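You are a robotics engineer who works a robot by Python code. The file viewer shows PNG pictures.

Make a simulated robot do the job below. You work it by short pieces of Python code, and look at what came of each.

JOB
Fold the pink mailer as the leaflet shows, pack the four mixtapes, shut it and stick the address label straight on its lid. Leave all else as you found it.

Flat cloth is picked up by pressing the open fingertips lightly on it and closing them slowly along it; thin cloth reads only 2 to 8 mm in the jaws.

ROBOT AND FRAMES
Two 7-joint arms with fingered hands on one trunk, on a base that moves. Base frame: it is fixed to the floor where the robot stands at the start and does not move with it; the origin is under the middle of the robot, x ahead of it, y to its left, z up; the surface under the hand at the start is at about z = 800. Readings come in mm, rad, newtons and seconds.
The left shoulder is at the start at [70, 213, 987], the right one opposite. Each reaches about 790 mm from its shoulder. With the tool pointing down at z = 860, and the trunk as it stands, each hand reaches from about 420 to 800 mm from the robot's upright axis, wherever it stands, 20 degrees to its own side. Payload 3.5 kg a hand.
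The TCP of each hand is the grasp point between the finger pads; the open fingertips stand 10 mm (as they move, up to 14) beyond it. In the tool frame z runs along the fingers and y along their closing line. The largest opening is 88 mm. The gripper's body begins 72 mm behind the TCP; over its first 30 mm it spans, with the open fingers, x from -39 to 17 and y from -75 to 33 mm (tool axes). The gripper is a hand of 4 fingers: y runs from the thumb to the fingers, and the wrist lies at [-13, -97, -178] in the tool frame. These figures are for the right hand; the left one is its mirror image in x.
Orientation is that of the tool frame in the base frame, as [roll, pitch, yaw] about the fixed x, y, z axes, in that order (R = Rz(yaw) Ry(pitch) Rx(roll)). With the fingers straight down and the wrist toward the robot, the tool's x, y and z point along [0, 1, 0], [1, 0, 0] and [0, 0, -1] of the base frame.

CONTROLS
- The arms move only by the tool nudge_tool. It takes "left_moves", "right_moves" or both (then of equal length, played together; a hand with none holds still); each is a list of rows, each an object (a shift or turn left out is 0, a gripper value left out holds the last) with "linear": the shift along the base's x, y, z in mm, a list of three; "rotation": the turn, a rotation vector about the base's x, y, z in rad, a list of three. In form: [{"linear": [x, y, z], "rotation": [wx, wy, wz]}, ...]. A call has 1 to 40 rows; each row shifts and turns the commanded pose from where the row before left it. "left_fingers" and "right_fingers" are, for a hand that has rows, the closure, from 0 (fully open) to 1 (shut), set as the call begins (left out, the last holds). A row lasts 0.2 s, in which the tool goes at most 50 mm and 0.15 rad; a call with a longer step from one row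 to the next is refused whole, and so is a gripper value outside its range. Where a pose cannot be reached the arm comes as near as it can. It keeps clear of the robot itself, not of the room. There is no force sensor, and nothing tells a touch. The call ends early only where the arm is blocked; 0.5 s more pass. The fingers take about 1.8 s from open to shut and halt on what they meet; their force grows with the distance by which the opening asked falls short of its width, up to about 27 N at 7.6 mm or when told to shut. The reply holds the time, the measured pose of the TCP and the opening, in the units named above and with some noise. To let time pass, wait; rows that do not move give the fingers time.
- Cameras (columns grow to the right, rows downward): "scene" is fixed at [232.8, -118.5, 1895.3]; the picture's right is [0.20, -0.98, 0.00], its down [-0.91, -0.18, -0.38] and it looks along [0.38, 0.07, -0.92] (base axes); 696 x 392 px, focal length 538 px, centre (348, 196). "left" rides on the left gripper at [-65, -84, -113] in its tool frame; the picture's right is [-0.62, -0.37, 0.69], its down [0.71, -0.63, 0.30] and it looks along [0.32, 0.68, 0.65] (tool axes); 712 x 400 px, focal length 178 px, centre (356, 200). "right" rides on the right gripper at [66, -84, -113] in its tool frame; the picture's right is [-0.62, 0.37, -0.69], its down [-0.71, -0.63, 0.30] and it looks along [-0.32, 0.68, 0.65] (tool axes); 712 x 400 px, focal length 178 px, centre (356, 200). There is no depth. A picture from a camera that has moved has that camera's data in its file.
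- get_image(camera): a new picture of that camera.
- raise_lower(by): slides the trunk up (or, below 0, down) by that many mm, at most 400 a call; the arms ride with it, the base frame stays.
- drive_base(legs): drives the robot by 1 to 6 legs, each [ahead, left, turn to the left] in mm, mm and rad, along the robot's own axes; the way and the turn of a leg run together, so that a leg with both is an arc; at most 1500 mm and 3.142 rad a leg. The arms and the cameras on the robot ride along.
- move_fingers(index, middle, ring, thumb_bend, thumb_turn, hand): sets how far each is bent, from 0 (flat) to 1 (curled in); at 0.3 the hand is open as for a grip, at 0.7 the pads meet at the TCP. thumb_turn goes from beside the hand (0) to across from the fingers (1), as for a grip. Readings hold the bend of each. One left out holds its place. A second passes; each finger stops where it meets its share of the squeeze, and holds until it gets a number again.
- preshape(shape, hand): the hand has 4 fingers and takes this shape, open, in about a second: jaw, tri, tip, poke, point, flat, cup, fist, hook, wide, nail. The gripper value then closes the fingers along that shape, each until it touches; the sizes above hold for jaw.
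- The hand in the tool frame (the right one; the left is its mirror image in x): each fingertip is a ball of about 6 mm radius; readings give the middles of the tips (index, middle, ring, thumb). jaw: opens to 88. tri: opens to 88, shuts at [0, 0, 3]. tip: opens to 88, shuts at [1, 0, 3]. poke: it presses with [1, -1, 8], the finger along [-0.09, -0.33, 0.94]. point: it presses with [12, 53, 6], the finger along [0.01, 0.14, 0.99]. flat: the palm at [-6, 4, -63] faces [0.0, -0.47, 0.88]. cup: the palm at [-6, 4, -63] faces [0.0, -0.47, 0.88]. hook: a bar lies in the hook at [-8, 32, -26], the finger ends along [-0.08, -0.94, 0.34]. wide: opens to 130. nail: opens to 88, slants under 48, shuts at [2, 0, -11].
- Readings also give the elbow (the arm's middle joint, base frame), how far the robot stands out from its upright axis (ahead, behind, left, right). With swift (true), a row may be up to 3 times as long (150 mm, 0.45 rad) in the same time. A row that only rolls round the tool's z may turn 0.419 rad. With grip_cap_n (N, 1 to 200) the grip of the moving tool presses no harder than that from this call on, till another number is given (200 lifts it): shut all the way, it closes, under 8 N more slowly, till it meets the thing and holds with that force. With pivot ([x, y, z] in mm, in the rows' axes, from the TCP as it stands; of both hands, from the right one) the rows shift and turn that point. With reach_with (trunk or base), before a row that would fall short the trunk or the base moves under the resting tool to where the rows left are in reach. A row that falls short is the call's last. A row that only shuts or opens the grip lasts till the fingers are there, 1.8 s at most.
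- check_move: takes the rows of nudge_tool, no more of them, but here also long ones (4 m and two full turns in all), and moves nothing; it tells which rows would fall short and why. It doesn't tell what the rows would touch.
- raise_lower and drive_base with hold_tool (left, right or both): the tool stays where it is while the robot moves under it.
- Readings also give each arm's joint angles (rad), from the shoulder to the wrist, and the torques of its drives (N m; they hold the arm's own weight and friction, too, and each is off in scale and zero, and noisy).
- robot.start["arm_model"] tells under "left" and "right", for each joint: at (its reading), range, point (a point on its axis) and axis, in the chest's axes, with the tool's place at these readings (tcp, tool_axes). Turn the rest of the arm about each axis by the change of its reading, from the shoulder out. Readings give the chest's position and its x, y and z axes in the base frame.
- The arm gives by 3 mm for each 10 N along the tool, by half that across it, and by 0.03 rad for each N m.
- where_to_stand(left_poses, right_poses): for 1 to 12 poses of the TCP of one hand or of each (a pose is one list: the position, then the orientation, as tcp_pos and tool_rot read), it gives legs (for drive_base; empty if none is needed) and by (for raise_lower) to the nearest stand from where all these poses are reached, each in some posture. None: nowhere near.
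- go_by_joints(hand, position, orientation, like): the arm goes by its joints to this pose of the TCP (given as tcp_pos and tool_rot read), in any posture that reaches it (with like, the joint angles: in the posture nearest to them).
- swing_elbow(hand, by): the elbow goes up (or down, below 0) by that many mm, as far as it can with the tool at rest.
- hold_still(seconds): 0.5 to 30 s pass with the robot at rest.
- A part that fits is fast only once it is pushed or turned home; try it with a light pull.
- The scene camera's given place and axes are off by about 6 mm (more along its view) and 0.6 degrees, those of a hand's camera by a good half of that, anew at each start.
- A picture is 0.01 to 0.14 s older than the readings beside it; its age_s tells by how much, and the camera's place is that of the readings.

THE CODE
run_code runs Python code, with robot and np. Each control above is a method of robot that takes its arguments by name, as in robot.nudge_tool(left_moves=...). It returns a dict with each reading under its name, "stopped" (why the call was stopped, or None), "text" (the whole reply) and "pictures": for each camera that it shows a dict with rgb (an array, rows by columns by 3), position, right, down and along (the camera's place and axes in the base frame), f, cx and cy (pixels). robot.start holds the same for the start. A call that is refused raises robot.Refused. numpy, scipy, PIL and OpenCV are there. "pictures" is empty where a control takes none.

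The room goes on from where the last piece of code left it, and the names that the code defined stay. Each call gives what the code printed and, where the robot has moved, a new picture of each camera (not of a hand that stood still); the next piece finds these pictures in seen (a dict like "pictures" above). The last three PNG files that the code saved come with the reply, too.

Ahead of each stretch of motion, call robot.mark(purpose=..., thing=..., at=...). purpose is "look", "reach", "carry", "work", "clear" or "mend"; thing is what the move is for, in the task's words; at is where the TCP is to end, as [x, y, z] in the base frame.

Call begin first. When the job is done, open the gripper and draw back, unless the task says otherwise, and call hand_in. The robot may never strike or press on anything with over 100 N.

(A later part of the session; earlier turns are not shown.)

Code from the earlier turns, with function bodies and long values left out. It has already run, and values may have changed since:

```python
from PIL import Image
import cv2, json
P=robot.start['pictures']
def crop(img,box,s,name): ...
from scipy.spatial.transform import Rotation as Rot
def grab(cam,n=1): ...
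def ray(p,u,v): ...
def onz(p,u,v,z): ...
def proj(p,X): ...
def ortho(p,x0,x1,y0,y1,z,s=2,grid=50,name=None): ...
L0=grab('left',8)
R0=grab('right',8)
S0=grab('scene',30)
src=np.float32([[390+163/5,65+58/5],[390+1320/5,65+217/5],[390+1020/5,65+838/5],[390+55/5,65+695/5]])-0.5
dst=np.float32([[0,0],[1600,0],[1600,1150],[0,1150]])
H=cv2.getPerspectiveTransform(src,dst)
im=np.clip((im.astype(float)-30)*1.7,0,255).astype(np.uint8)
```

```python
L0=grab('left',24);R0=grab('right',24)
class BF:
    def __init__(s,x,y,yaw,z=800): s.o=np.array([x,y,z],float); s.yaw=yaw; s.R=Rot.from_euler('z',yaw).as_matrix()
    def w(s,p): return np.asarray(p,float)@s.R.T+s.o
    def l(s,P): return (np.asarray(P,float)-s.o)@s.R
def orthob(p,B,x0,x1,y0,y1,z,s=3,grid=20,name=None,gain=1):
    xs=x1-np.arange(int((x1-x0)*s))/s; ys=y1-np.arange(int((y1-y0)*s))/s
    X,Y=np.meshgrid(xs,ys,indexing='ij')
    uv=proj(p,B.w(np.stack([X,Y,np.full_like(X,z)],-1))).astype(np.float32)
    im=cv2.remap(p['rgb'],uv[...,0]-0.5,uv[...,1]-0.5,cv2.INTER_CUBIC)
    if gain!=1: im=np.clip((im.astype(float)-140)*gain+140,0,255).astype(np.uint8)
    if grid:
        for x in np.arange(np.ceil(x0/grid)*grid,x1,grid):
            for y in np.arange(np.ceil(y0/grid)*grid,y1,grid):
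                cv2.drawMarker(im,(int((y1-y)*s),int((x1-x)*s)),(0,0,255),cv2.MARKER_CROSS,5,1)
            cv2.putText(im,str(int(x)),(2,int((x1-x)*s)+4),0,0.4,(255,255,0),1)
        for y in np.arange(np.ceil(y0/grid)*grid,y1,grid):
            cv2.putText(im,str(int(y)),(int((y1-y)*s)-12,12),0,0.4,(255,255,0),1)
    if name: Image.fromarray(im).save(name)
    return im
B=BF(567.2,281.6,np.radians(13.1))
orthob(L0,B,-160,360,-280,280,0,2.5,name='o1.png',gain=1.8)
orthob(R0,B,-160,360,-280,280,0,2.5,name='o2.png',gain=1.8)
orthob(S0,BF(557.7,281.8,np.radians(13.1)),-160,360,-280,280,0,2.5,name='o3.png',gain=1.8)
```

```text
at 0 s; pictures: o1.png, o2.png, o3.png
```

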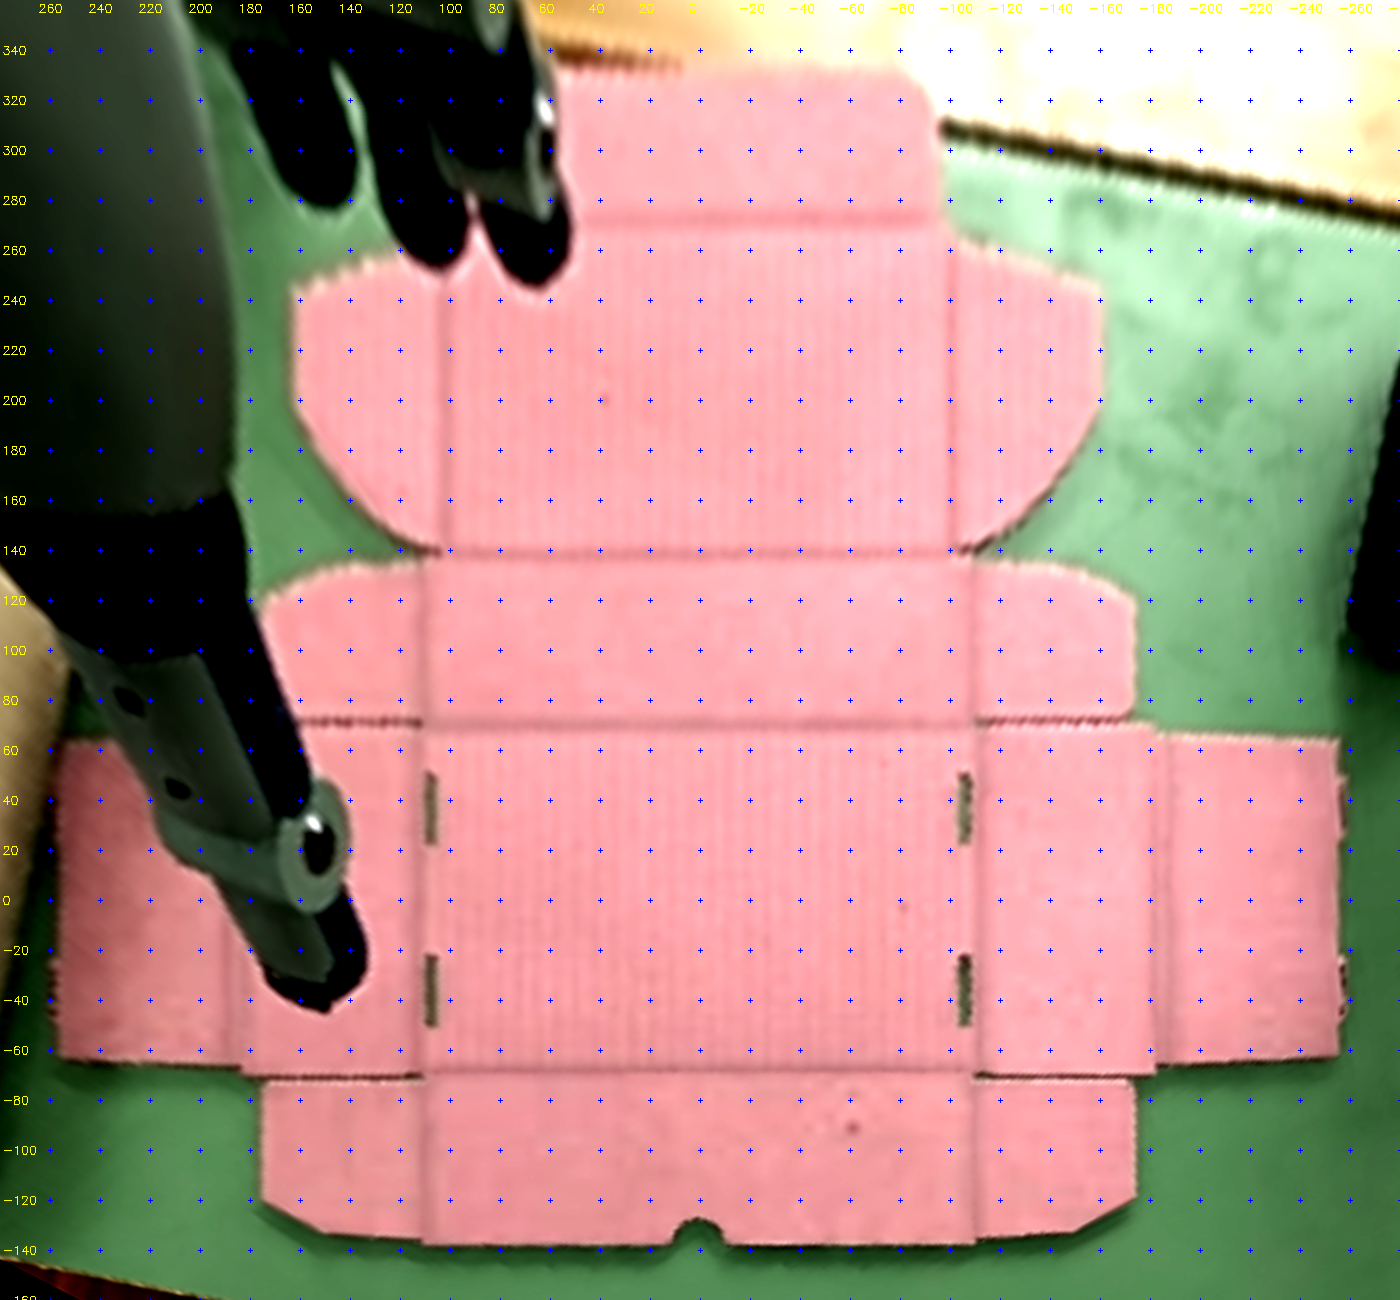

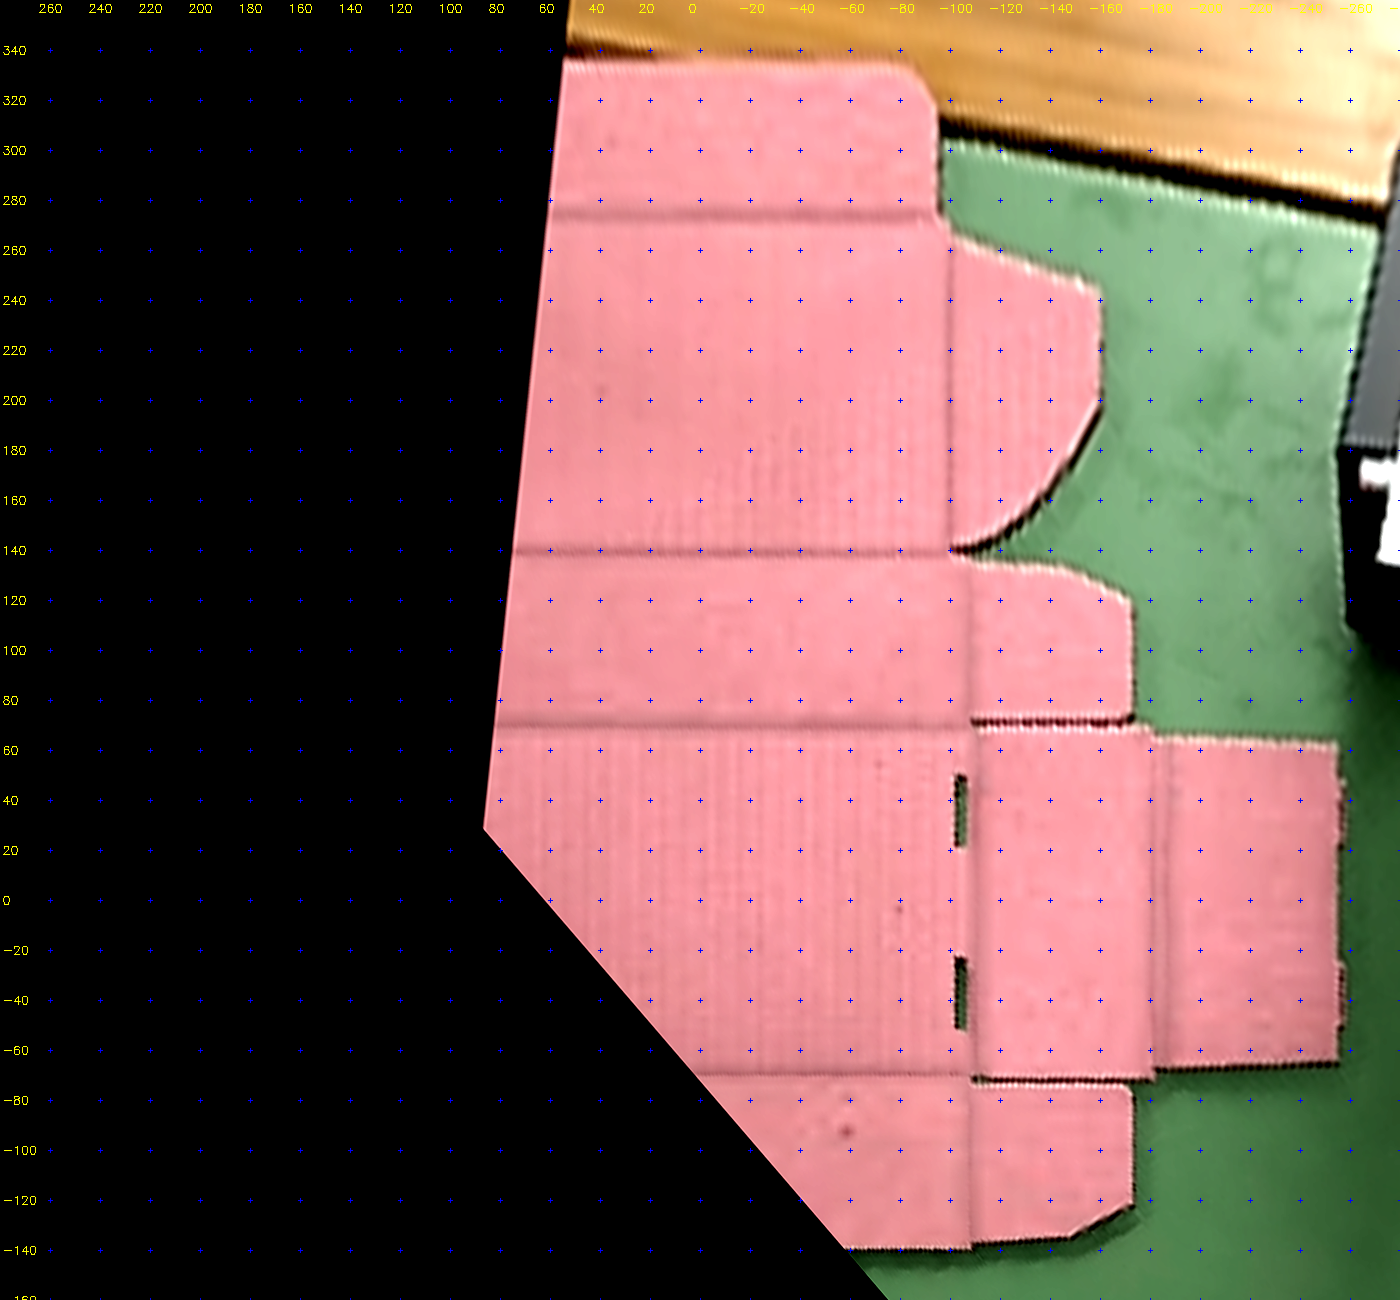

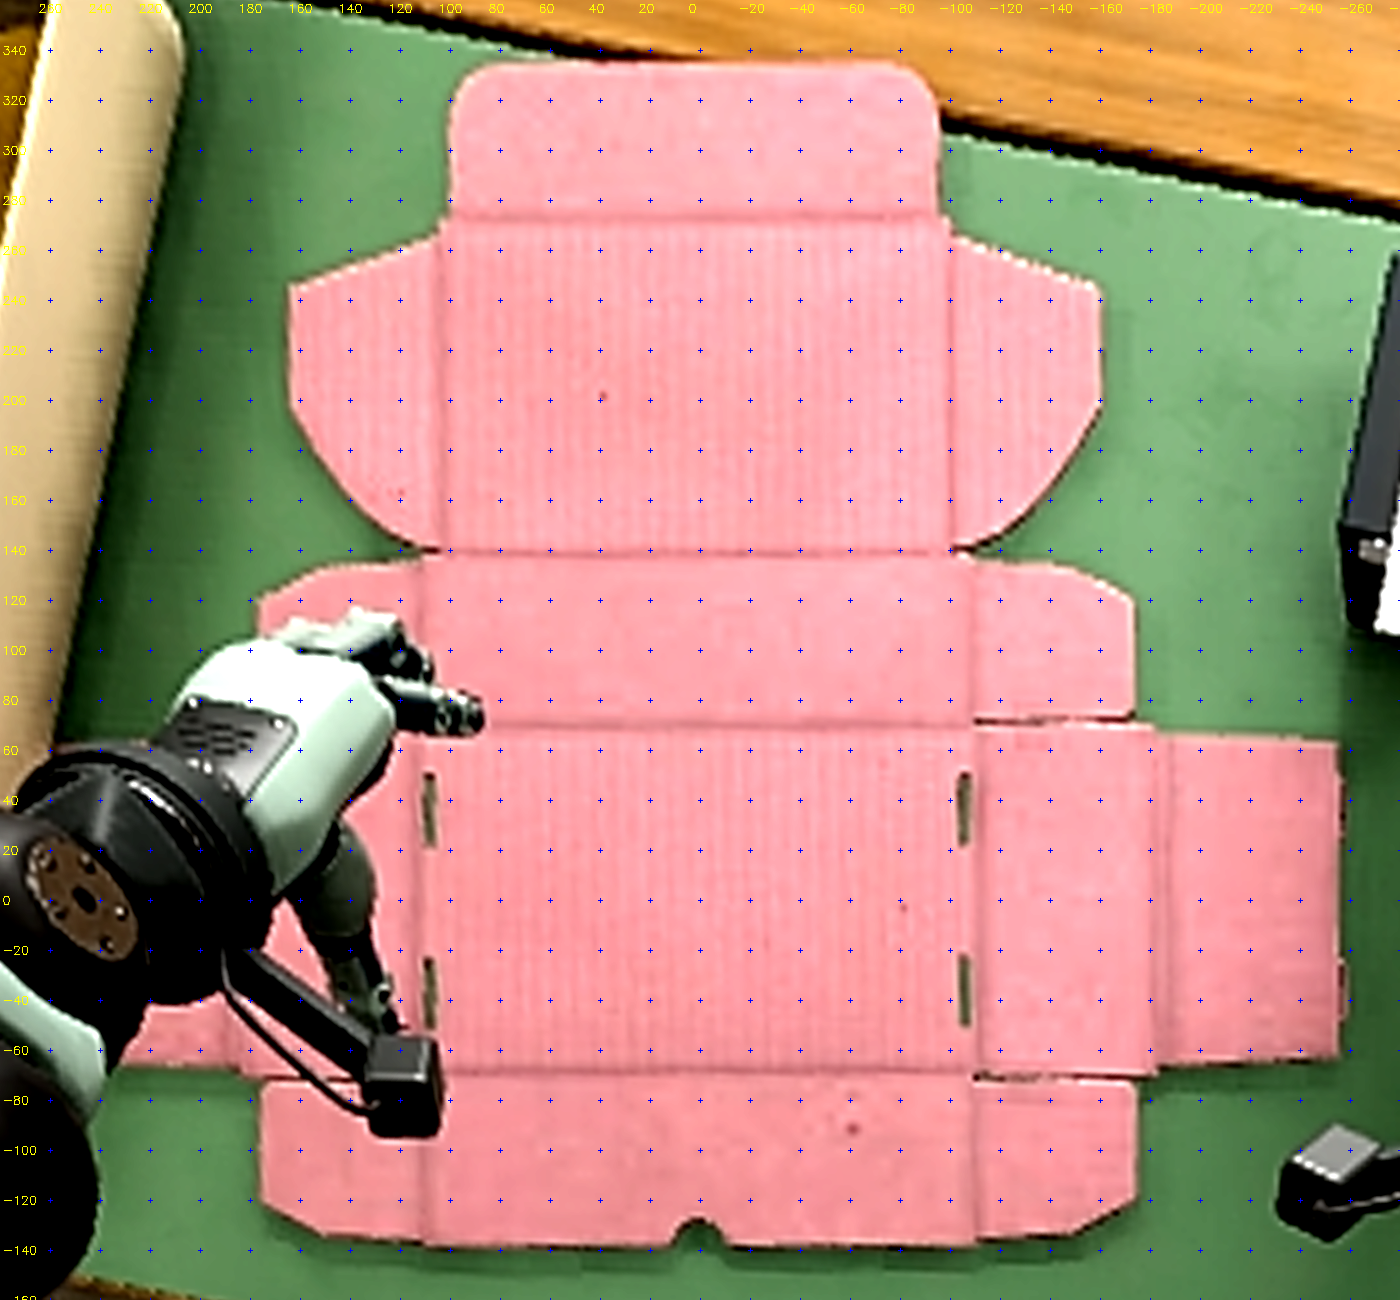

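```python
def zoom(p,box,s,gam=1.0):
    im=(255*(p['rgb']/255.)**gam).astype(np.uint8)
    im=Image.fromarray(im).crop(box); return im.resize((int(im.width*s),int(im.height*s)),Image.BICUBIC)
a=zoom(L0,(300,170,420,310),7,0.55); b=zoom(R0,(290,170,410,310),7,0.55)
c=Image.new('RGB',(a.width+b.width,a.height)); c.paste(a,(0,0)); c.paste(b,(a.width,0)); c.save('f.png')
ims=[ortho(p,800,1200,-100,600,800,1,grid=50) for p in (S0,L0,R0)]
Image.fromarray(np.vstack(ims)).save('o1.png')
crop(S0['rgb'],(0,30,200,330),4,'o2.png')
```

```text
at 0 s; pictures: f.png, o1.png, o2.png
```

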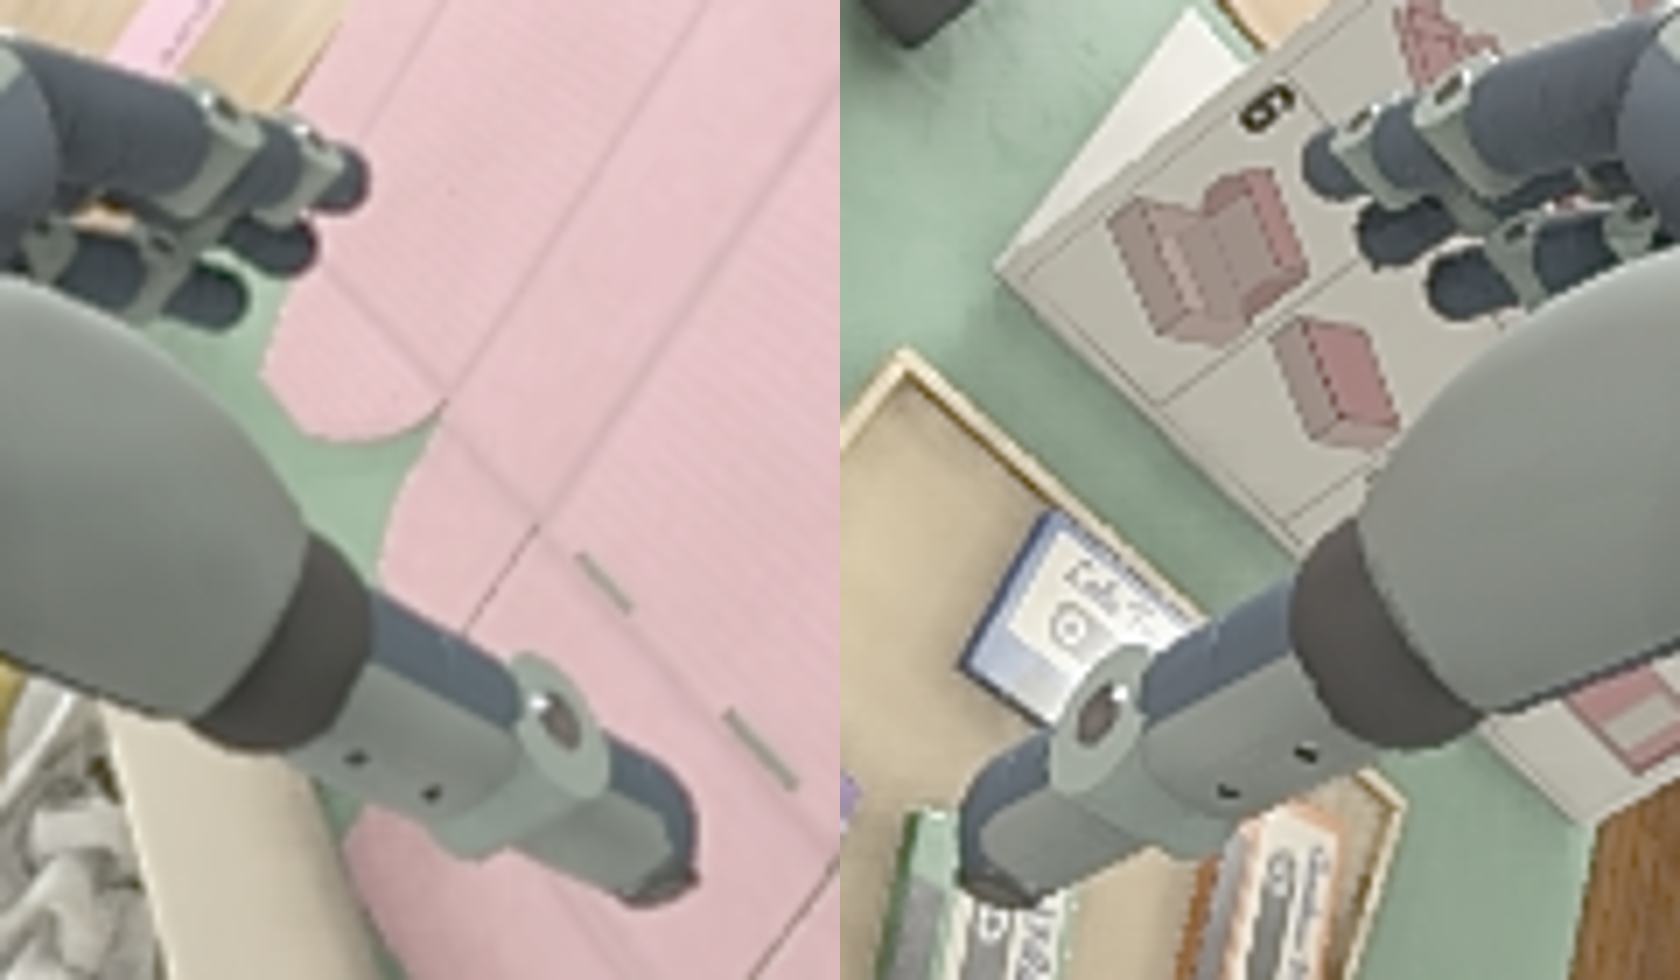

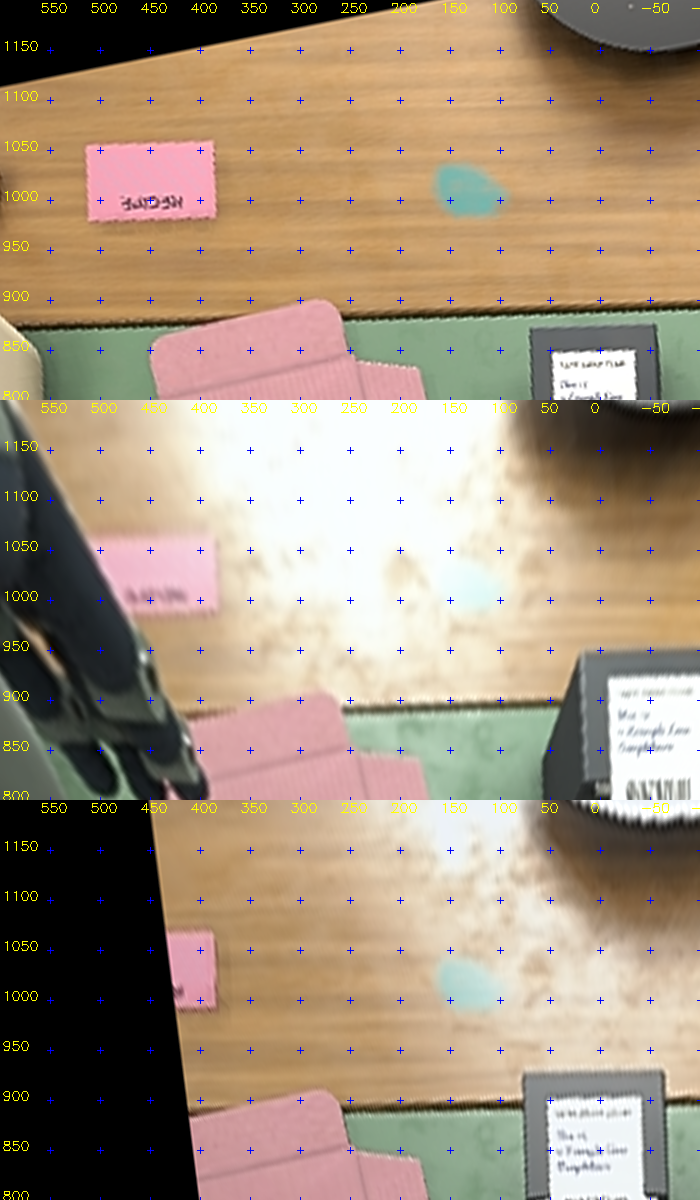

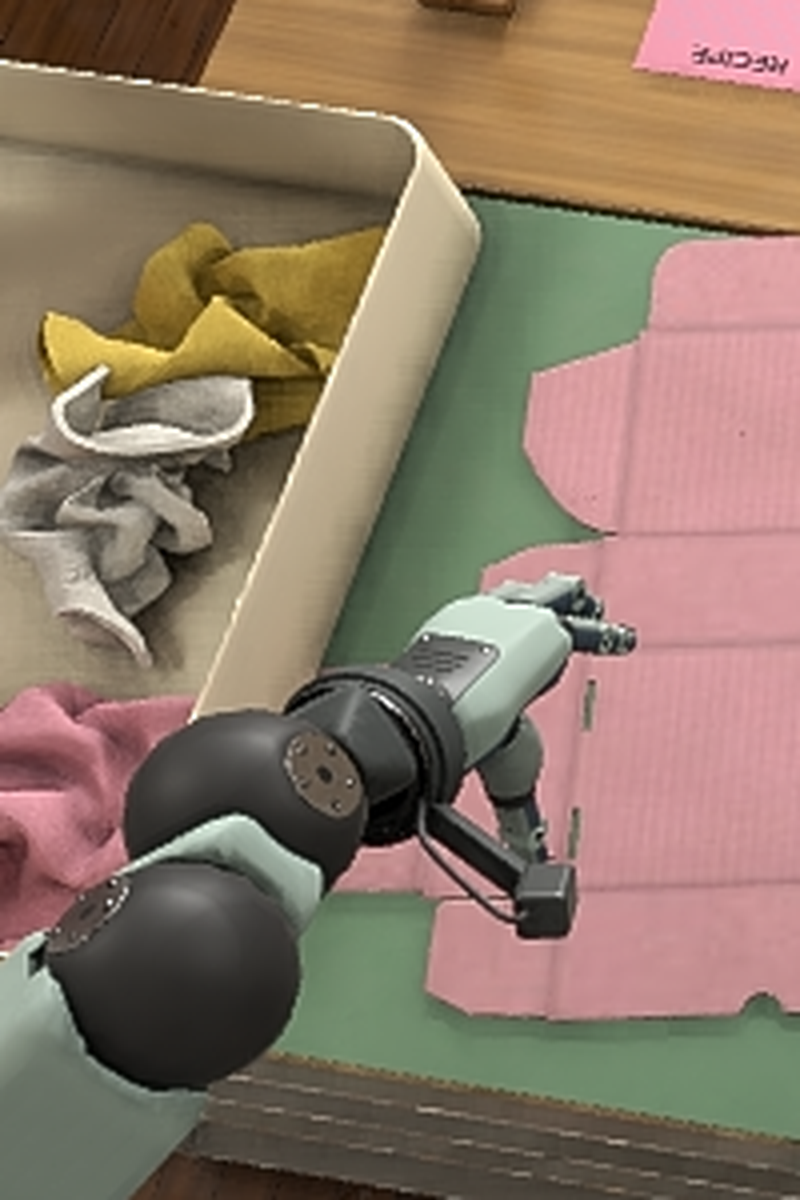

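```python
AM=robot.start['arm_model']
def rpy2R(r): return Rot.from_euler('xyz',r).as_matrix()
def R2rpy(R): return Rot.from_matrix(R).as_euler('xyz')
def rv(v): return Rot.from_rotvec(v).as_matrix()
def rodr(a,t):
    K=np.array([[0,-a[2],a[1]],[a[2],0,-a[0]],[-a[1],a[0],0]]); return np.eye(3)+np.sin(t)*K+(1-np.cos(t))*K@K
ARM={h:dict(at=np.array(m['at']),rng=np.array(m['range']),pt=np.array(m['point']),ax=np.array(m['axis'])/np.linalg.norm(m['axis'],axis=1)[:,None],tcp=np.array(m['tcp']),Rt=Rot.from_matrix(np.array(m['tool_axes']).T).as_matrix()) for h,m in AM.items()}
def fk(h,q):
    m=ARM[h]; R=np.eye(3); t=np.zeros(3); P=[];A=[]
    for i in range(7):
        p=R@m['pt'][i]+t; a=R@m['ax'][i]; P.append(p);A.append(a)
        Q=rodr(a,q[i]-m['at'][i]); R=Q@R; t=Q@(t-p)+p
    return R@m['tcp']+t,R@m['Rt'],np.array(P),np.array(A)
for h in ARM:
    p,R,P_,A=fk(h,np.zeros(7)); print(h,p.round(),'\n',R.round(2),'\n',P_.round(),'\n',A.round(2))
    p,R,P_,A=fk(h,ARM[h]['at']); print('in tool',((P_-p)@R).round())
# finger joints from the right camera, tool frame
Rt=rpy2R(robot.start['right_tool_rot']); pt=np.array(robot.start['right_tcp_pos'])
def toolray(p,u,v,Rt,pt):
    o,d=ray(p,u,v); return (o-pt)@Rt,d@Rt
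for n,(u,v) in dict(pip=(376.4,182.1),dip=(364.3,187.1),tip=(360.7,193.6),tIP=(327.6,271.4),ttip=(312.9,291.4),tMCP=(364.3,261.4),nail=(312,298)).items():
    o,d=toolray(R0,u,v,Rt,pt)
    print(n,[ (o+d*(x-o[0])/d[0]).round().tolist() for x in (0,5,10,15,20)])
Image.fromarray(np.hstack([np.array(zoom(R0,(280,120,560,340),5,0.6))])).save('f.png')
crop(S0['rgb'],(290,185,440,392),6,'o2.png')
```

```text
left [  40.  200. -789.] 
 [[-0.   0.8 -0.6]
 [ 1.   0.   0. ]
 [ 0.  -0.6 -0.8]] 
 [[  68.  145.    0.]
 [  68.  212.    0.]
 [  68.  212.  -88.]
 [  40.  212. -295.]
 [  69.  213. -516.]
 [  69.  213. -589.]
 [  69.  213. -644.]] 
 [[ 0. -1. -0.]
 [ 1.  0.  0.]
 [-0. -0.  1.]
 [-0.  1.  0.]
 [ 1.  0.  0.]
 [ 0. -1. -0.]
 [-0. -0.  1.]]
in tool [[-134. -411.   62.]
 [ -66. -411.   62.]
 [ -11. -398.   -6.]
 [ 105. -345. -171.]
 [  -7. -157. -213.]
 [  13.  -97. -178.]
 [  13.  -64. -134.]]
right [  40. -200. -789.] 
 [[-0.   0.8 -0.6]
 [ 1.   0.   0. ]
 [ 0.  -0.6 -0.8]] 
 [[  68. -146.    0.]
 [  68. -214.    0.]
 [  68. -214.  -88.]
 [  40. -213. -295.]
 [  69. -213. -517.]
 [  69. -213. -589.]
 [  69. -213. -644.]] 
 [[ 0. -1. -0.]
 [-1.  0. -0.]
 [ 0.  0. -1.]
 [-0.  1.  0.]
 [-1. -0. -0.]
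 [ 0. -1. -0.]
 [ 0.  0. -1.]]
in tool [[ -35. -428.  113.]
 [-102. -428.  113.]
 [-119. -408.   28.]
 [-137. -340. -168.]
 [   1. -166. -195.]
 [ -13.  -97. -178.]
 [ -13.  -64. -134.]]
pip [[0.0, 80.0, -1.0], [5.0, 68.0, -9.0], [10.0, 55.0, -18.0], [15.0, 43.0, -26.0], [20.0, 31.0, -34.0]]
dip [[0.0, 82.0, 20.0], [5.0, 70.0, 10.0], [10.0, 58.0, -0.0], [15.0, 45.0, -10.0], [20.0, 33.0, -20.0]]
tip [[0.0, 69.0, 19.0], [5.0, 57.0, 10.0], [10.0, 46.0, -0.0], [15.0, 35.0, -10.0], [20.0, 23.0, -20.0]]
tIP [[0.0, -34.0, 3.0], [5.0, -38.0, -6.0], [10.0, -42.0, -15.0], [15.0, -45.0, -23.0], [20.0, -49.0, -32.0]]
ttip [[0.0, -50.0, 8.0], [5.0, -52.0, -1.0], [10.0, -55.0, -10.0], [15.0, -57.0, -19.0], [20.0, -60.0, -28.0]]
tMCP [[0.0, -29.0, -32.0], [5.0, -33.0, -38.0], [10.0, -37.0, -44.0], [15.0, -41.0, -50.0], [20.0, -45.0, -56.0]]
nail [[-0.0, -54.0, 5.0], [5.0, -56.0, -4.0], [10.0, -58.0, -13.0], [15.0, -60.0, -22.0], [20.0, -63.0, -31.0]]
at 0 s; pictures: f.png, o2.png
```

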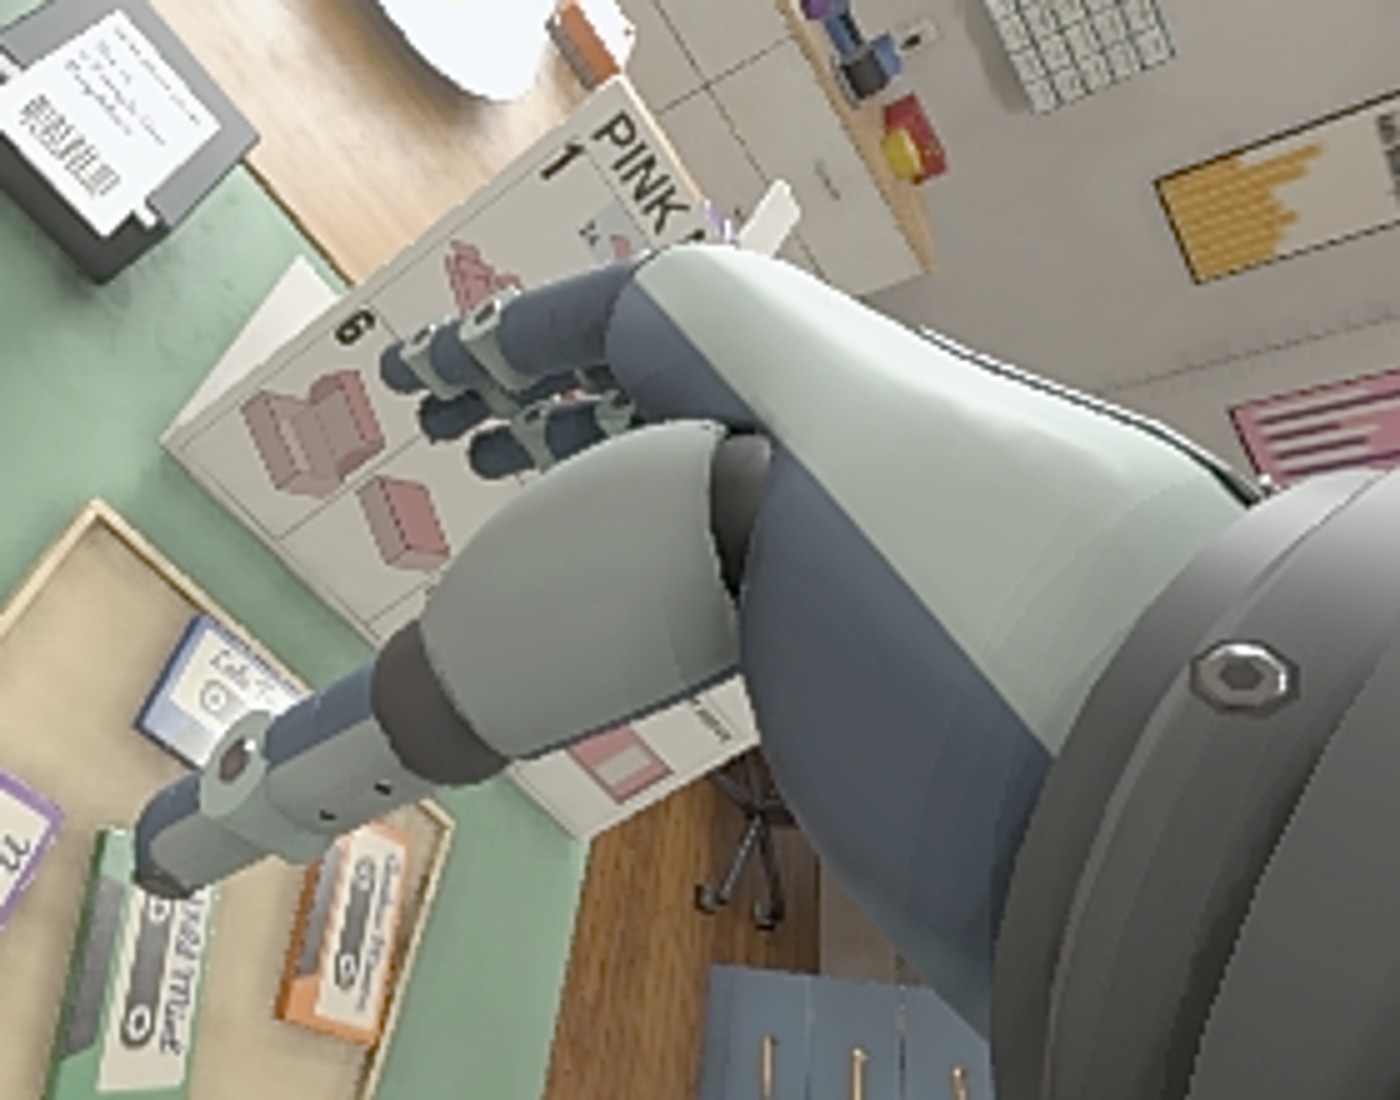

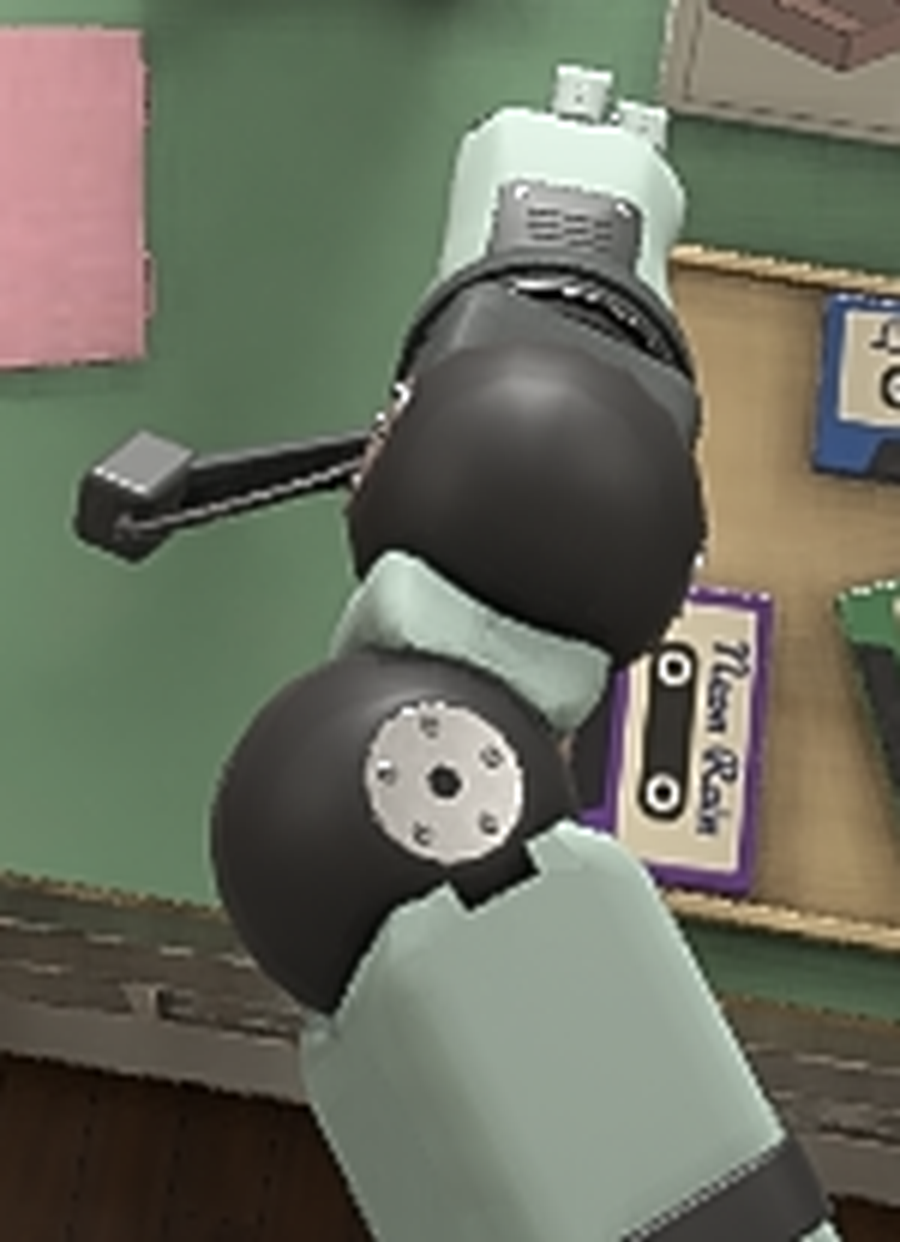

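```python
from scipy.optimize import least_squares
# features on the blank: (col,row) in the 2.5 px/mm box-frame orthos of L, R, S
def bpix(p,Bf,c,r): return proj(p,Bf.w([360-r/2.5,280-c/2.5,0]))
BS=BF(557.7,281.8,np.radians(13.1))
F=[((965,809),(960,810),(964,809)),((965,990),(960,993),(965,991)),((431,808),None,(429,808)),((432,990),None,(430,992)),
((853,1128),(847,1132),(853,1129)),((605,399),(601,390),(603,396)),((1339,1056),(1339,1063),(1339,1056)),((1340,738),(1338,742),(1339,742)),
((1104,289),(1101,288),(1102,288)),((975,1243),(971,1249),(975,1245)),((423,1243),None,(424,1245)),((292,288),None,(289,287)),((1156,1074),(1155,1080),(1158,1074)),((1136,1197),(1134,1206),(1137,1196))]
obs=[]
for i,f in enumerate(F):
    for j,(p,Bf) in enumerate(((L0,B),(R0,B),(S0,BS))):
        if f[j] is not None: obs.append((i,j,bpix(p,Bf,*f[j])))
def adj(p,d):
    q=dict(p); Q=rv(d[3:6]); q['position']=np.array(p['position'])+d[:3]
    for k in ('right','down','along'): q[k]=Q@np.array(p[k])
    return q
def res(x):
    cams=[adj(p,x[6*j:6*j+6]) for j,p in enumerate((L0,R0,S0))]; z=x[18]; X=x[19:].reshape(-1,2)
    r=[(proj(cams[j],[*X[i],z])-uv)/0.3 for i,j,uv in obs]
    pr=[x[0:3]/2,x[3:6]/0.0035,x[6:9]/2,x[9:12]/0.0035,x[12:15]/5,x[15:18]/0.008,[(z-802)/5]]
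    return np.concatenate(r+pr)
x0=np.concatenate([np.zeros(18),[802],np.ravel([B.w([360-f[0][1]/2.5,280-f[0][0]/2.5,0])[:2] for f in F])])
s=least_squares(res,x0,x_scale='jac'); x=s.x
print(x[:18].reshape(3,6).round(4),x[18],np.std(s.fun[:2*len(obs)])*.3)
X=x[19:].reshape(-1,2); print(B.l(np.c_[X,np.full(len(X),800)]).round(1))
DS=x[12:18].copy(); Sa=adj(S0,DS); La=adj(L0,x[:6]); Ra=adj(R0,x[6:12])
def tri(*a):
    A=np.zeros((3,3));b=np.zeros(3);rs=[]
    for p,u,v in a:
        o,d=ray(p,u,v);M=np.eye(3)-np.outer(d,d);A+=M;b+=M@o;rs.append((o,M))
    X=np.linalg.solve(A,b); return X.round(1),[round(float(np.linalg.norm(M@(X-o))),1) for o,M in rs]
def op(p,c,r): return (p,*proj(p,[950-r/2,550-c/2,800]))
def opa(pa,p,c,r): return (pa,*proj(p,[950-r/2,550-c/2,800]))
print('label FL',tri(opa(Sa,S0,1013,452),opa(La,L0,1123,347),opa(Ra,R0,1002,378)))
print('label FR',tri(opa(Sa,S0,1178,447),opa(Ra,R0,1191,375)))
print('label BL',tri(opa(Sa,S0,1004,203),opa(La,L0,1116,53),opa(Ra,R0,994,94)))
print('label BR',tri(opa(Sa,S0,1170,199),opa(Ra,R0,1182,90)))
print('disp top FL',tri(opa(Sa,S0,967,375),opa(La,L0,1072,260),opa(Ra,R0,952,290)))
print('disp top BL',tri(opa(Sa,S0,960,156),opa(La,L0,1060,3),opa(Ra,R0,945,42)))
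print('basket base',onz(Sa,120,87,800),onz(Sa,80,197,800))
for z in (900,920,940,960): print(z,onz(Sa,104,63,z).round(),onz(Sa,48,210,z).round())
print('leaflet',onz(Sa,401,204,800), [onz(Sa,422.6,76.6,z).round() for z in (1000,1050,1100)])
```

```text
[[-1.9199e+00 -5.0350e-01  1.6801e+00  2.1000e-03  2.0000e-04 -2.1000e-03]
 [ 1.4174e+00  3.3490e-01 -1.6258e+00 -1.6000e-03  1.0000e-04  1.4000e-03]
 [ 3.1405e+00  1.0540e+00  1.4147e+00 -3.0000e-04 -2.9000e-03 -4.7000e-03]] 800.246553502529 0.15727802588524295
[[  35.3 -105.6    0. ]
 [ -37.5 -105.6    0. ]
 [  36.5  108.6    0. ]
 [ -37.   108.4    0. ]
 [ -92.7  -60.6    0. ]
 [ 201.8   37.7    0. ]
 [ -64.5 -255.8    0. ]
 [  62.4 -255.9    0. ]
 [ 243.8 -161.6    0. ]
 [-139.1 -109.8    0. ]
 [-138.6  111.8    0. ]
 [ 245.9  164.     0. ]
 [ -71.4 -182.7    0. ]
 [-121.  -174.3    0. ]]
label FL (array([699.9,  32.2, 872.2]), [0.5, 0.2, 0.5])
label FR (array([701.5, -45.3, 872.6]), [0.3, 0.3])
label BL (array([815.9,  35.6, 873.2]), [0.3, 0.3, 0.2])
label BR (array([817.5, -41.8, 873.2]), [0.6, 0.6])
disp top FL (array([735.6,  52.9, 872.4]), [0.3, 0.7, 0.5])
disp top BL (array([839.7,  56.5, 870.9]), [0.4, 0.4, 0.1])
basket base [860.01077006 562.84594357 800.        ] [570.33218611 548.52608579 800.        ]
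900 [857. 558. 900.] [501. 539. 900.]
920 [844. 545. 920.] [496. 526. 920.]
940 [832. 531. 940.] [491. 513. 940.]
960 [819. 518. 960.] [485. 500. 960.]
leaflet [ 689.40055319 -148.63357134  800.        ] [array([ 885., -143., 1000.]), array([ 849., -142., 1050.]), array([ 812., -140., 1100.])]
at 0 s; pictures: none, as the robot has not moved
```

```python
R_0=np.array([[0,1,0],[1,0,0],[0,0,-1.]])
def ori(psi,phi=0,rho=0,Bf=None):
    R=rv([0,0,np.radians(psi)])@rv([0,-np.radians(phi),0])@rv([np.radians(rho),0,0])@R_0
    return R if Bf is None else Bf.R@R
def logR(R): return Rot.from_matrix(R).as_rotvec()
def ik(h,p,R,q0,it=60,mid=0.05):
    m=ARM[h]; q=np.array(q0,float); lo,hi=m['rng'].T; c=(lo+hi)/2; w=(hi-lo)/2
    for k in range(it):
        pp,RR,P_,A=fk(h,q); e=np.r_[(p-pp)/300,logR(R@RR.T)]
        J=np.vstack([np.cross(A,pp-P_).T/300,A.T])
        Ji=J.T@np.linalg.inv(J@J.T+1e-3*np.eye(6))
        u=(q-c)/w; g=-(u**5)*(mid*6 if k<it-10 else 0)
        dq=Ji@e+(np.eye(7)-Ji@J)@g; dq*=min(1,0.3/max(1e-9,abs(dq).max()))
        q=np.clip(q+dq,lo,hi)
    pp,RR,P_,A=fk(h,q)
    return q,np.linalg.norm(p-pp),np.linalg.norm(logR(R@RR.T)),np.min(np.minimum(q-lo,hi-q)),P_
def best_ik(h,p,R):
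    out=[ik(h,p,R,q0) for q0 in (ARM[h]['at'],[1.5,0.8,0.5,1.5,0.3,0,0],[0.5,0.5,0,1.5,0,0,0])]
    ok=[o for o in out if o[1]<2 and o[2]<0.01]
    return max(ok,key=lambda o:o[3]) if ok else None
poses=dict(front=((-138,-40,5),(0,25)),front45=((-138,-40,5),(30,40)),hold=((0,-45,10),(70,0)),side=((0,-256,5),(90,25)),side45=((0,-256,5),(90,45)),
 sidefr=((-65,-225,5),(0,25)),roll=((0,-108,45),(90,0)),rollhi=((0,-100,130),(90,20)),hook=((320,0,5),(0,0)),lidside=((300,-97,5),(60,25)),lidtop=((60,0,260),(0,0)),bear=((85,-160,35),(70,45)))
for D,zs in ((520,1000),(520,1130),(520,1260),(580,1000),(580,1130)):
    print('D',D,'sh',zs)
    for n,(p,o) in poses.items():
        r=best_ik('right',np.array([D+p[0],p[1],800+p[2]-zs]),ori(*o))
        print('   ',n,None if r is None else (round(r[3],2),r[0].round(1).tolist(),(r[4][3]+[0,0,zs]).round().tolist()))
```

```text
D 520 sh 1000
    front None
    front45 None
    hold (np.float64(0.85), [2.1, 0.5, 0.9, 1.7, 0.4, -0.4, -1.4], [315.0, -323.0, 1122.0])
    side (np.float64(0.79), [1.9, 0.8, 0.5, 1.2, -0.6, -1.2, -1.5], [273.0, -423.0, 1043.0])
    side45 (np.float64(0.53), [1.4, 0.9, 1.3, 1.0, -0.6, -1.5, -1.4], [260.0, -433.0, 949.0])
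    sidefr (np.float64(0.0), [2.5, 0.3, -0.1, 2.5, -0.3, 1.1, -0.5], [258.0, -307.0, 1208.0])
    roll (np.float64(0.75), [2.2, 0.5, 0.6, 1.5, 0.2, -0.8, -1.6], [297.0, -332.0, 1146.0])
    rollhi (np.float64(0.77), [2.2, 0.7, 0.8, 1.5, 0.0, -1.0, -1.5], [276.0, -383.0, 1126.0])
    hook None
    lidside None
    lidtop (np.float64(0.23), [2.5, -0.2, 0.8, 1.0, 1.0, -0.7, -0.3], [249.0, -144.0, 1224.0])
    bear (np.float64(0.81), [1.6, 0.8, 0.9, 1.2, -0.7, -0.8, -1.3], [293.0, -406.0, 997.0])
D 520 sh 1130
    front (np.float64(0.16), [1.1, 0.5, 1.2, 2.3, 0.4, 1.9, -0.9], [311.0, -318.0, 997.0])
    front45 (np.float64(0.23), [0.6, 0.8, 1.3, 2.2, -1.1, 0.5, -2.8], [188.0, -401.0, 935.0])
    hold (np.float64(0.74), [1.8, 0.3, 0.7, 1.6, 0.1, -0.2, -1.4], [347.0, -296.0, 1187.0])
    side (np.float64(0.77), [1.4, 0.7, 0.7, 0.9, -0.7, -1.2, -1.6], [292.0, -400.0, 1075.0])
    side45 (np.float64(0.32), [1.1, 0.6, 1.5, 0.4, -0.2, -1.7, -2.0], [287.0, -366.0, 1001.0])
    sidefr (np.float64(0.29), [1.5, 0.9, 0.6, 2.2, -1.1, 1.0, -2.0], [248.0, -444.0, 1084.0])
    roll (np.float64(0.78), [2.0, 0.4, 0.5, 1.5, -0.1, -0.6, -1.7], [335.0, -310.0, 1215.0])
    rollhi (np.float64(0.98), [2.0, 0.6, 0.6, 1.5, -0.3, -0.8, -1.6], [307.0, -369.0, 1211.0])
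    hook None
    lidside None
    lidtop (np.float64(0.38), [2.3, -0.0, 1.0, 1.4, 1.0, -0.2, -0.2], [293.0, -185.0, 1320.0])
    bear (np.float64(0.71), [1.2, 0.6, 1.2, 0.7, -0.7, -0.9, -1.4], [301.0, -361.0, 1020.0])
D 520 sh 1260
    front (np.float64(0.31), [1.1, 0.1, 0.8, 1.8, 0.5, 1.7, -0.3], [328.0, -236.0, 1120.0])
    front45 (np.float64(0.36), [0.5, 0.6, 1.2, 1.7, -1.1, 0.3, -2.4], [184.0, -358.0, 1029.0])
    hold (np.float64(0.62), [1.5, 0.2, 0.6, 1.2, -0.1, -0.2, -1.5], [357.0, -262.0, 1216.0])
    side None
    side45 None
    sidefr (np.float64(0.5), [1.4, 0.1, -0.2, 1.8, -0.9, 1.4, -0.7], [355.0, -247.0, 1193.0])
    roll (np.float64(0.67), [1.6, 0.3, 0.4, 1.2, -0.3, -0.6, -1.7], [356.0, -280.0, 1245.0])
    rollhi (np.float64(0.88), [1.7, 0.5, 0.5, 1.2, -0.5, -0.7, -1.6], [337.0, -338.0, 1258.0])
    hook None
    lidside None
    lidtop (np.float64(0.41), [2.0, 0.0, 1.0, 1.4, 1.0, 0.1, -0.1], [338.0, -191.0, 1381.0])
    bear None
D 580 sh 1000
    front (np.float64(0.06), [2.3, -0.3, 0.8, 2.3, 1.3, 0.6, 1.1], [277.0, -94.0, 1173.0])
    front45 (np.float64(0.09), [2.2, -0.2, 0.5, 2.4, 1.2, 1.6, 0.8], [321.0, -144.0, 1138.0])
    hold (np.float64(0.7), [2.0, 0.3, 0.8, 1.3, 0.3, -0.6, -1.3], [334.0, -283.0, 1112.0])
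    side (np.float64(0.54), [1.6, 0.7, 0.9, 0.7, -0.4, -1.5, -1.6], [311.0, -383.0, 993.0])
    side45 (np.float64(0.17), [1.3, 0.5, 1.4, 0.2, -0.0, -1.8, -1.9], [330.0, -334.0, 931.0])
    sidefr (np.float64(0.23), [2.1, 1.0, 0.9, 2.3, 0.6, 0.9, -0.7], [227.0, -455.0, 1064.0])
    roll (np.float64(0.72), [2.1, 0.3, 0.6, 1.2, -0.0, -1.0, -1.5], [327.0, -291.0, 1121.0])
    rollhi (np.float64(0.87), [2.1, 0.5, 0.7, 1.1, -0.3, -1.1, -1.3], [316.0, -337.0, 1106.0])
    hook None
    lidside None
    lidtop (np.float64(0.06), [2.4, -0.3, 0.3, 0.7, 0.5, -1.0, -0.0], [276.0, -107.0, 1182.0])
    bear (np.float64(0.6), [1.4, 0.6, 1.2, 0.6, -0.5, -1.1, -1.3], [329.0, -345.0, 950.0])
D 580 sh 1130
    front (np.float64(0.35), [1.1, 0.5, 1.4, 2.1, 0.6, 1.7, -0.8], [314.0, -325.0, 1007.0])
    front45 (np.float64(0.42), [1.0, 0.7, 1.0, 2.1, -1.0, 0.6, -2.4], [255.0, -389.0, 982.0])
    hold (np.float64(0.64), [1.8, 0.2, 0.7, 1.2, 0.1, -0.4, -1.4], [358.0, -265.0, 1165.0])
    side None
    side45 None
    sidefr (np.float64(0.46), [1.9, 0.6, 0.2, 2.1, -0.5, 1.1, -1.0], [316.0, -368.0, 1180.0])
    roll (np.float64(0.67), [1.8, 0.3, 0.5, 1.1, -0.2, -0.9, -1.6], [353.0, -279.0, 1177.0])
    rollhi (np.float64(0.87), [1.8, 0.5, 0.7, 1.1, -0.4, -1.0, -1.4], [336.0, -332.0, 1176.0])
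    hook None
    lidside None
    lidtop (np.float64(0.25), [2.2, -0.2, 0.9, 0.9, 0.9, -0.4, -0.3], [312.0, -148.0, 1285.0])
    bear None
at 0 s; pictures: none, as the robot has not moved
```

```python
poses=dict(f20=((-138,-60,5),(20,25)),f35=((-138,-60,5),(35,25)),f45=((-138,-60,5),(45,35)),side=((0,-256,5),(80,25)),
 lid35=((165,-143,5),(35,30)),lid50=((165,-143,5),(50,30)),lid70=((200,-162,5),(70,30)),bear=((85,-160,35),(65,45)))
for D,zs in ((500,1060),(500,1120),(540,1000),(540,1060),(540,1120)):
    print('D',D,'sh',zs)
    for n,(p,o) in poses.items():
        r=best_ik('right',np.array([D+p[0],p[1],800+p[2]-zs]),ori(*o))
        print('   ',n,None if r is None else (round(float(r[3]),2),r[0].round(1).tolist(),(r[4][3]+[0,0,zs]).round().tolist()))
r=robot.get_image(camera='left'); print(r.keys()); print(r['text'])
```

```text
D 500 sh 1060
    f20 None
    f35 None
    f45 (0.02, [1.4, 1.0, 0.8, 2.5, -0.8, 0.5, -2.4], [230.0, -455.0, 1003.0])
    side (0.99, [1.9, 0.9, 0.4, 1.4, -0.5, -0.9, -1.7], [253.0, -442.0, 1098.0])
    lid35 (0.96, [1.8, 0.6, 0.6, 1.4, -0.4, 0.1, -1.2], [325.0, -358.0, 1089.0])
    lid50 (0.96, [1.7, 0.6, 0.7, 1.1, -0.5, -0.3, -1.2], [328.0, -355.0, 1063.0])
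    lid70 None
    bear (0.76, [1.6, 0.8, 0.8, 1.3, -0.7, -0.6, -1.4], [284.0, -415.0, 1038.0])
D 500 sh 1120
    f20 (0.08, [1.6, 0.3, 0.8, 2.4, 0.7, 1.6, -0.2], [356.0, -283.0, 1111.0])
    f35 (0.11, [1.8, -0.2, 0.4, 2.4, 1.2, 1.7, 0.7], [352.0, -138.0, 1157.0])
    f45 (0.2, [1.2, 0.9, 0.7, 2.3, -0.9, 0.4, -2.4], [241.0, -436.0, 1029.0])
    side (0.84, [1.7, 0.9, 0.5, 1.2, -0.6, -0.9, -1.6], [271.0, -429.0, 1114.0])
    lid35 (0.9, [1.6, 0.5, 0.6, 1.2, -0.5, 0.1, -1.2], [335.0, -341.0, 1104.0])
    lid50 (0.89, [1.5, 0.5, 0.7, 0.9, -0.6, -0.3, -1.2], [333.0, -337.0, 1073.0])
    lid70 None
    bear (0.71, [1.3, 0.7, 0.9, 1.1, -0.8, -0.7, -1.5], [289.0, -398.0, 1049.0])
D 540 sh 1000
    f20 None
    f35 None
    f45 (0.01, [1.8, 1.0, 0.7, 2.5, -0.5, 0.6, -1.9], [240.0, -454.0, 1021.0])
    side (0.95, [1.9, 0.9, 0.5, 1.3, -0.4, -1.1, -1.5], [262.0, -432.0, 1050.0])
    lid35 (0.92, [1.8, 0.5, 0.7, 1.2, -0.3, -0.0, -1.1], [329.0, -345.0, 1050.0])
    lid50 (0.89, [1.7, 0.5, 0.7, 0.9, -0.4, -0.5, -1.1], [337.0, -336.0, 1017.0])
    lid70 None
    bear (0.81, [1.6, 0.8, 0.9, 1.2, -0.7, -0.7, -1.3], [298.0, -401.0, 998.0])
D 540 sh 1060
    f20 (0.03, [1.8, 0.5, 0.9, 2.5, 0.6, 1.4, -0.5], [332.0, -344.0, 1095.0])
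    f35 (0.06, [1.7, 0.8, 0.6, 2.5, -0.6, 0.9, -1.8], [291.0, -408.0, 1075.0])
    f45 (0.14, [1.6, 0.9, 0.6, 2.4, -0.8, 0.5, -2.1], [267.0, -433.0, 1045.0])
    side (0.92, [1.7, 0.8, 0.6, 1.2, -0.5, -1.0, -1.5], [277.0, -423.0, 1072.0])
    lid35 (0.87, [1.7, 0.5, 0.6, 1.1, -0.4, -0.0, -1.1], [340.0, -332.0, 1070.0])
    lid50 (0.74, [1.5, 0.4, 0.7, 0.8, -0.5, -0.5, -1.2], [342.0, -321.0, 1029.0])
    lid70 None
    bear (0.75, [1.4, 0.7, 0.9, 1.0, -0.7, -0.7, -1.3], [304.0, -387.0, 1014.0])
D 540 sh 1120
    f20 (0.18, [1.8, 0.1, 0.6, 2.3, 0.8, 1.5, 0.1], [361.0, -221.0, 1165.0])
    f35 (0.21, [1.5, 0.7, 0.6, 2.3, -0.9, 0.8, -2.0], [304.0, -389.0, 1082.0])
    f45 (0.31, [1.4, 0.8, 0.6, 2.2, -0.9, 0.4, -2.2], [273.0, -418.0, 1058.0])
    side (0.83, [1.5, 0.8, 0.7, 1.0, -0.6, -1.0, -1.5], [288.0, -409.0, 1083.0])
    lid35 (0.81, [1.5, 0.4, 0.6, 0.9, -0.5, -0.0, -1.1], [344.0, -314.0, 1080.0])
    lid50 (0.49, [1.3, 0.4, 1.0, 0.5, -0.4, -0.6, -1.3], [337.0, -296.0, 1029.0])
    lid70 None
    bear (0.73, [1.2, 0.6, 1.1, 0.8, -0.7, -0.8, -1.4], [305.0, -361.0, 1020.0])
dict_keys(['stopped', 'text', 'taken', 'pictures'])
taken
at 0 s; pictures: none, as the robot has not moved
```

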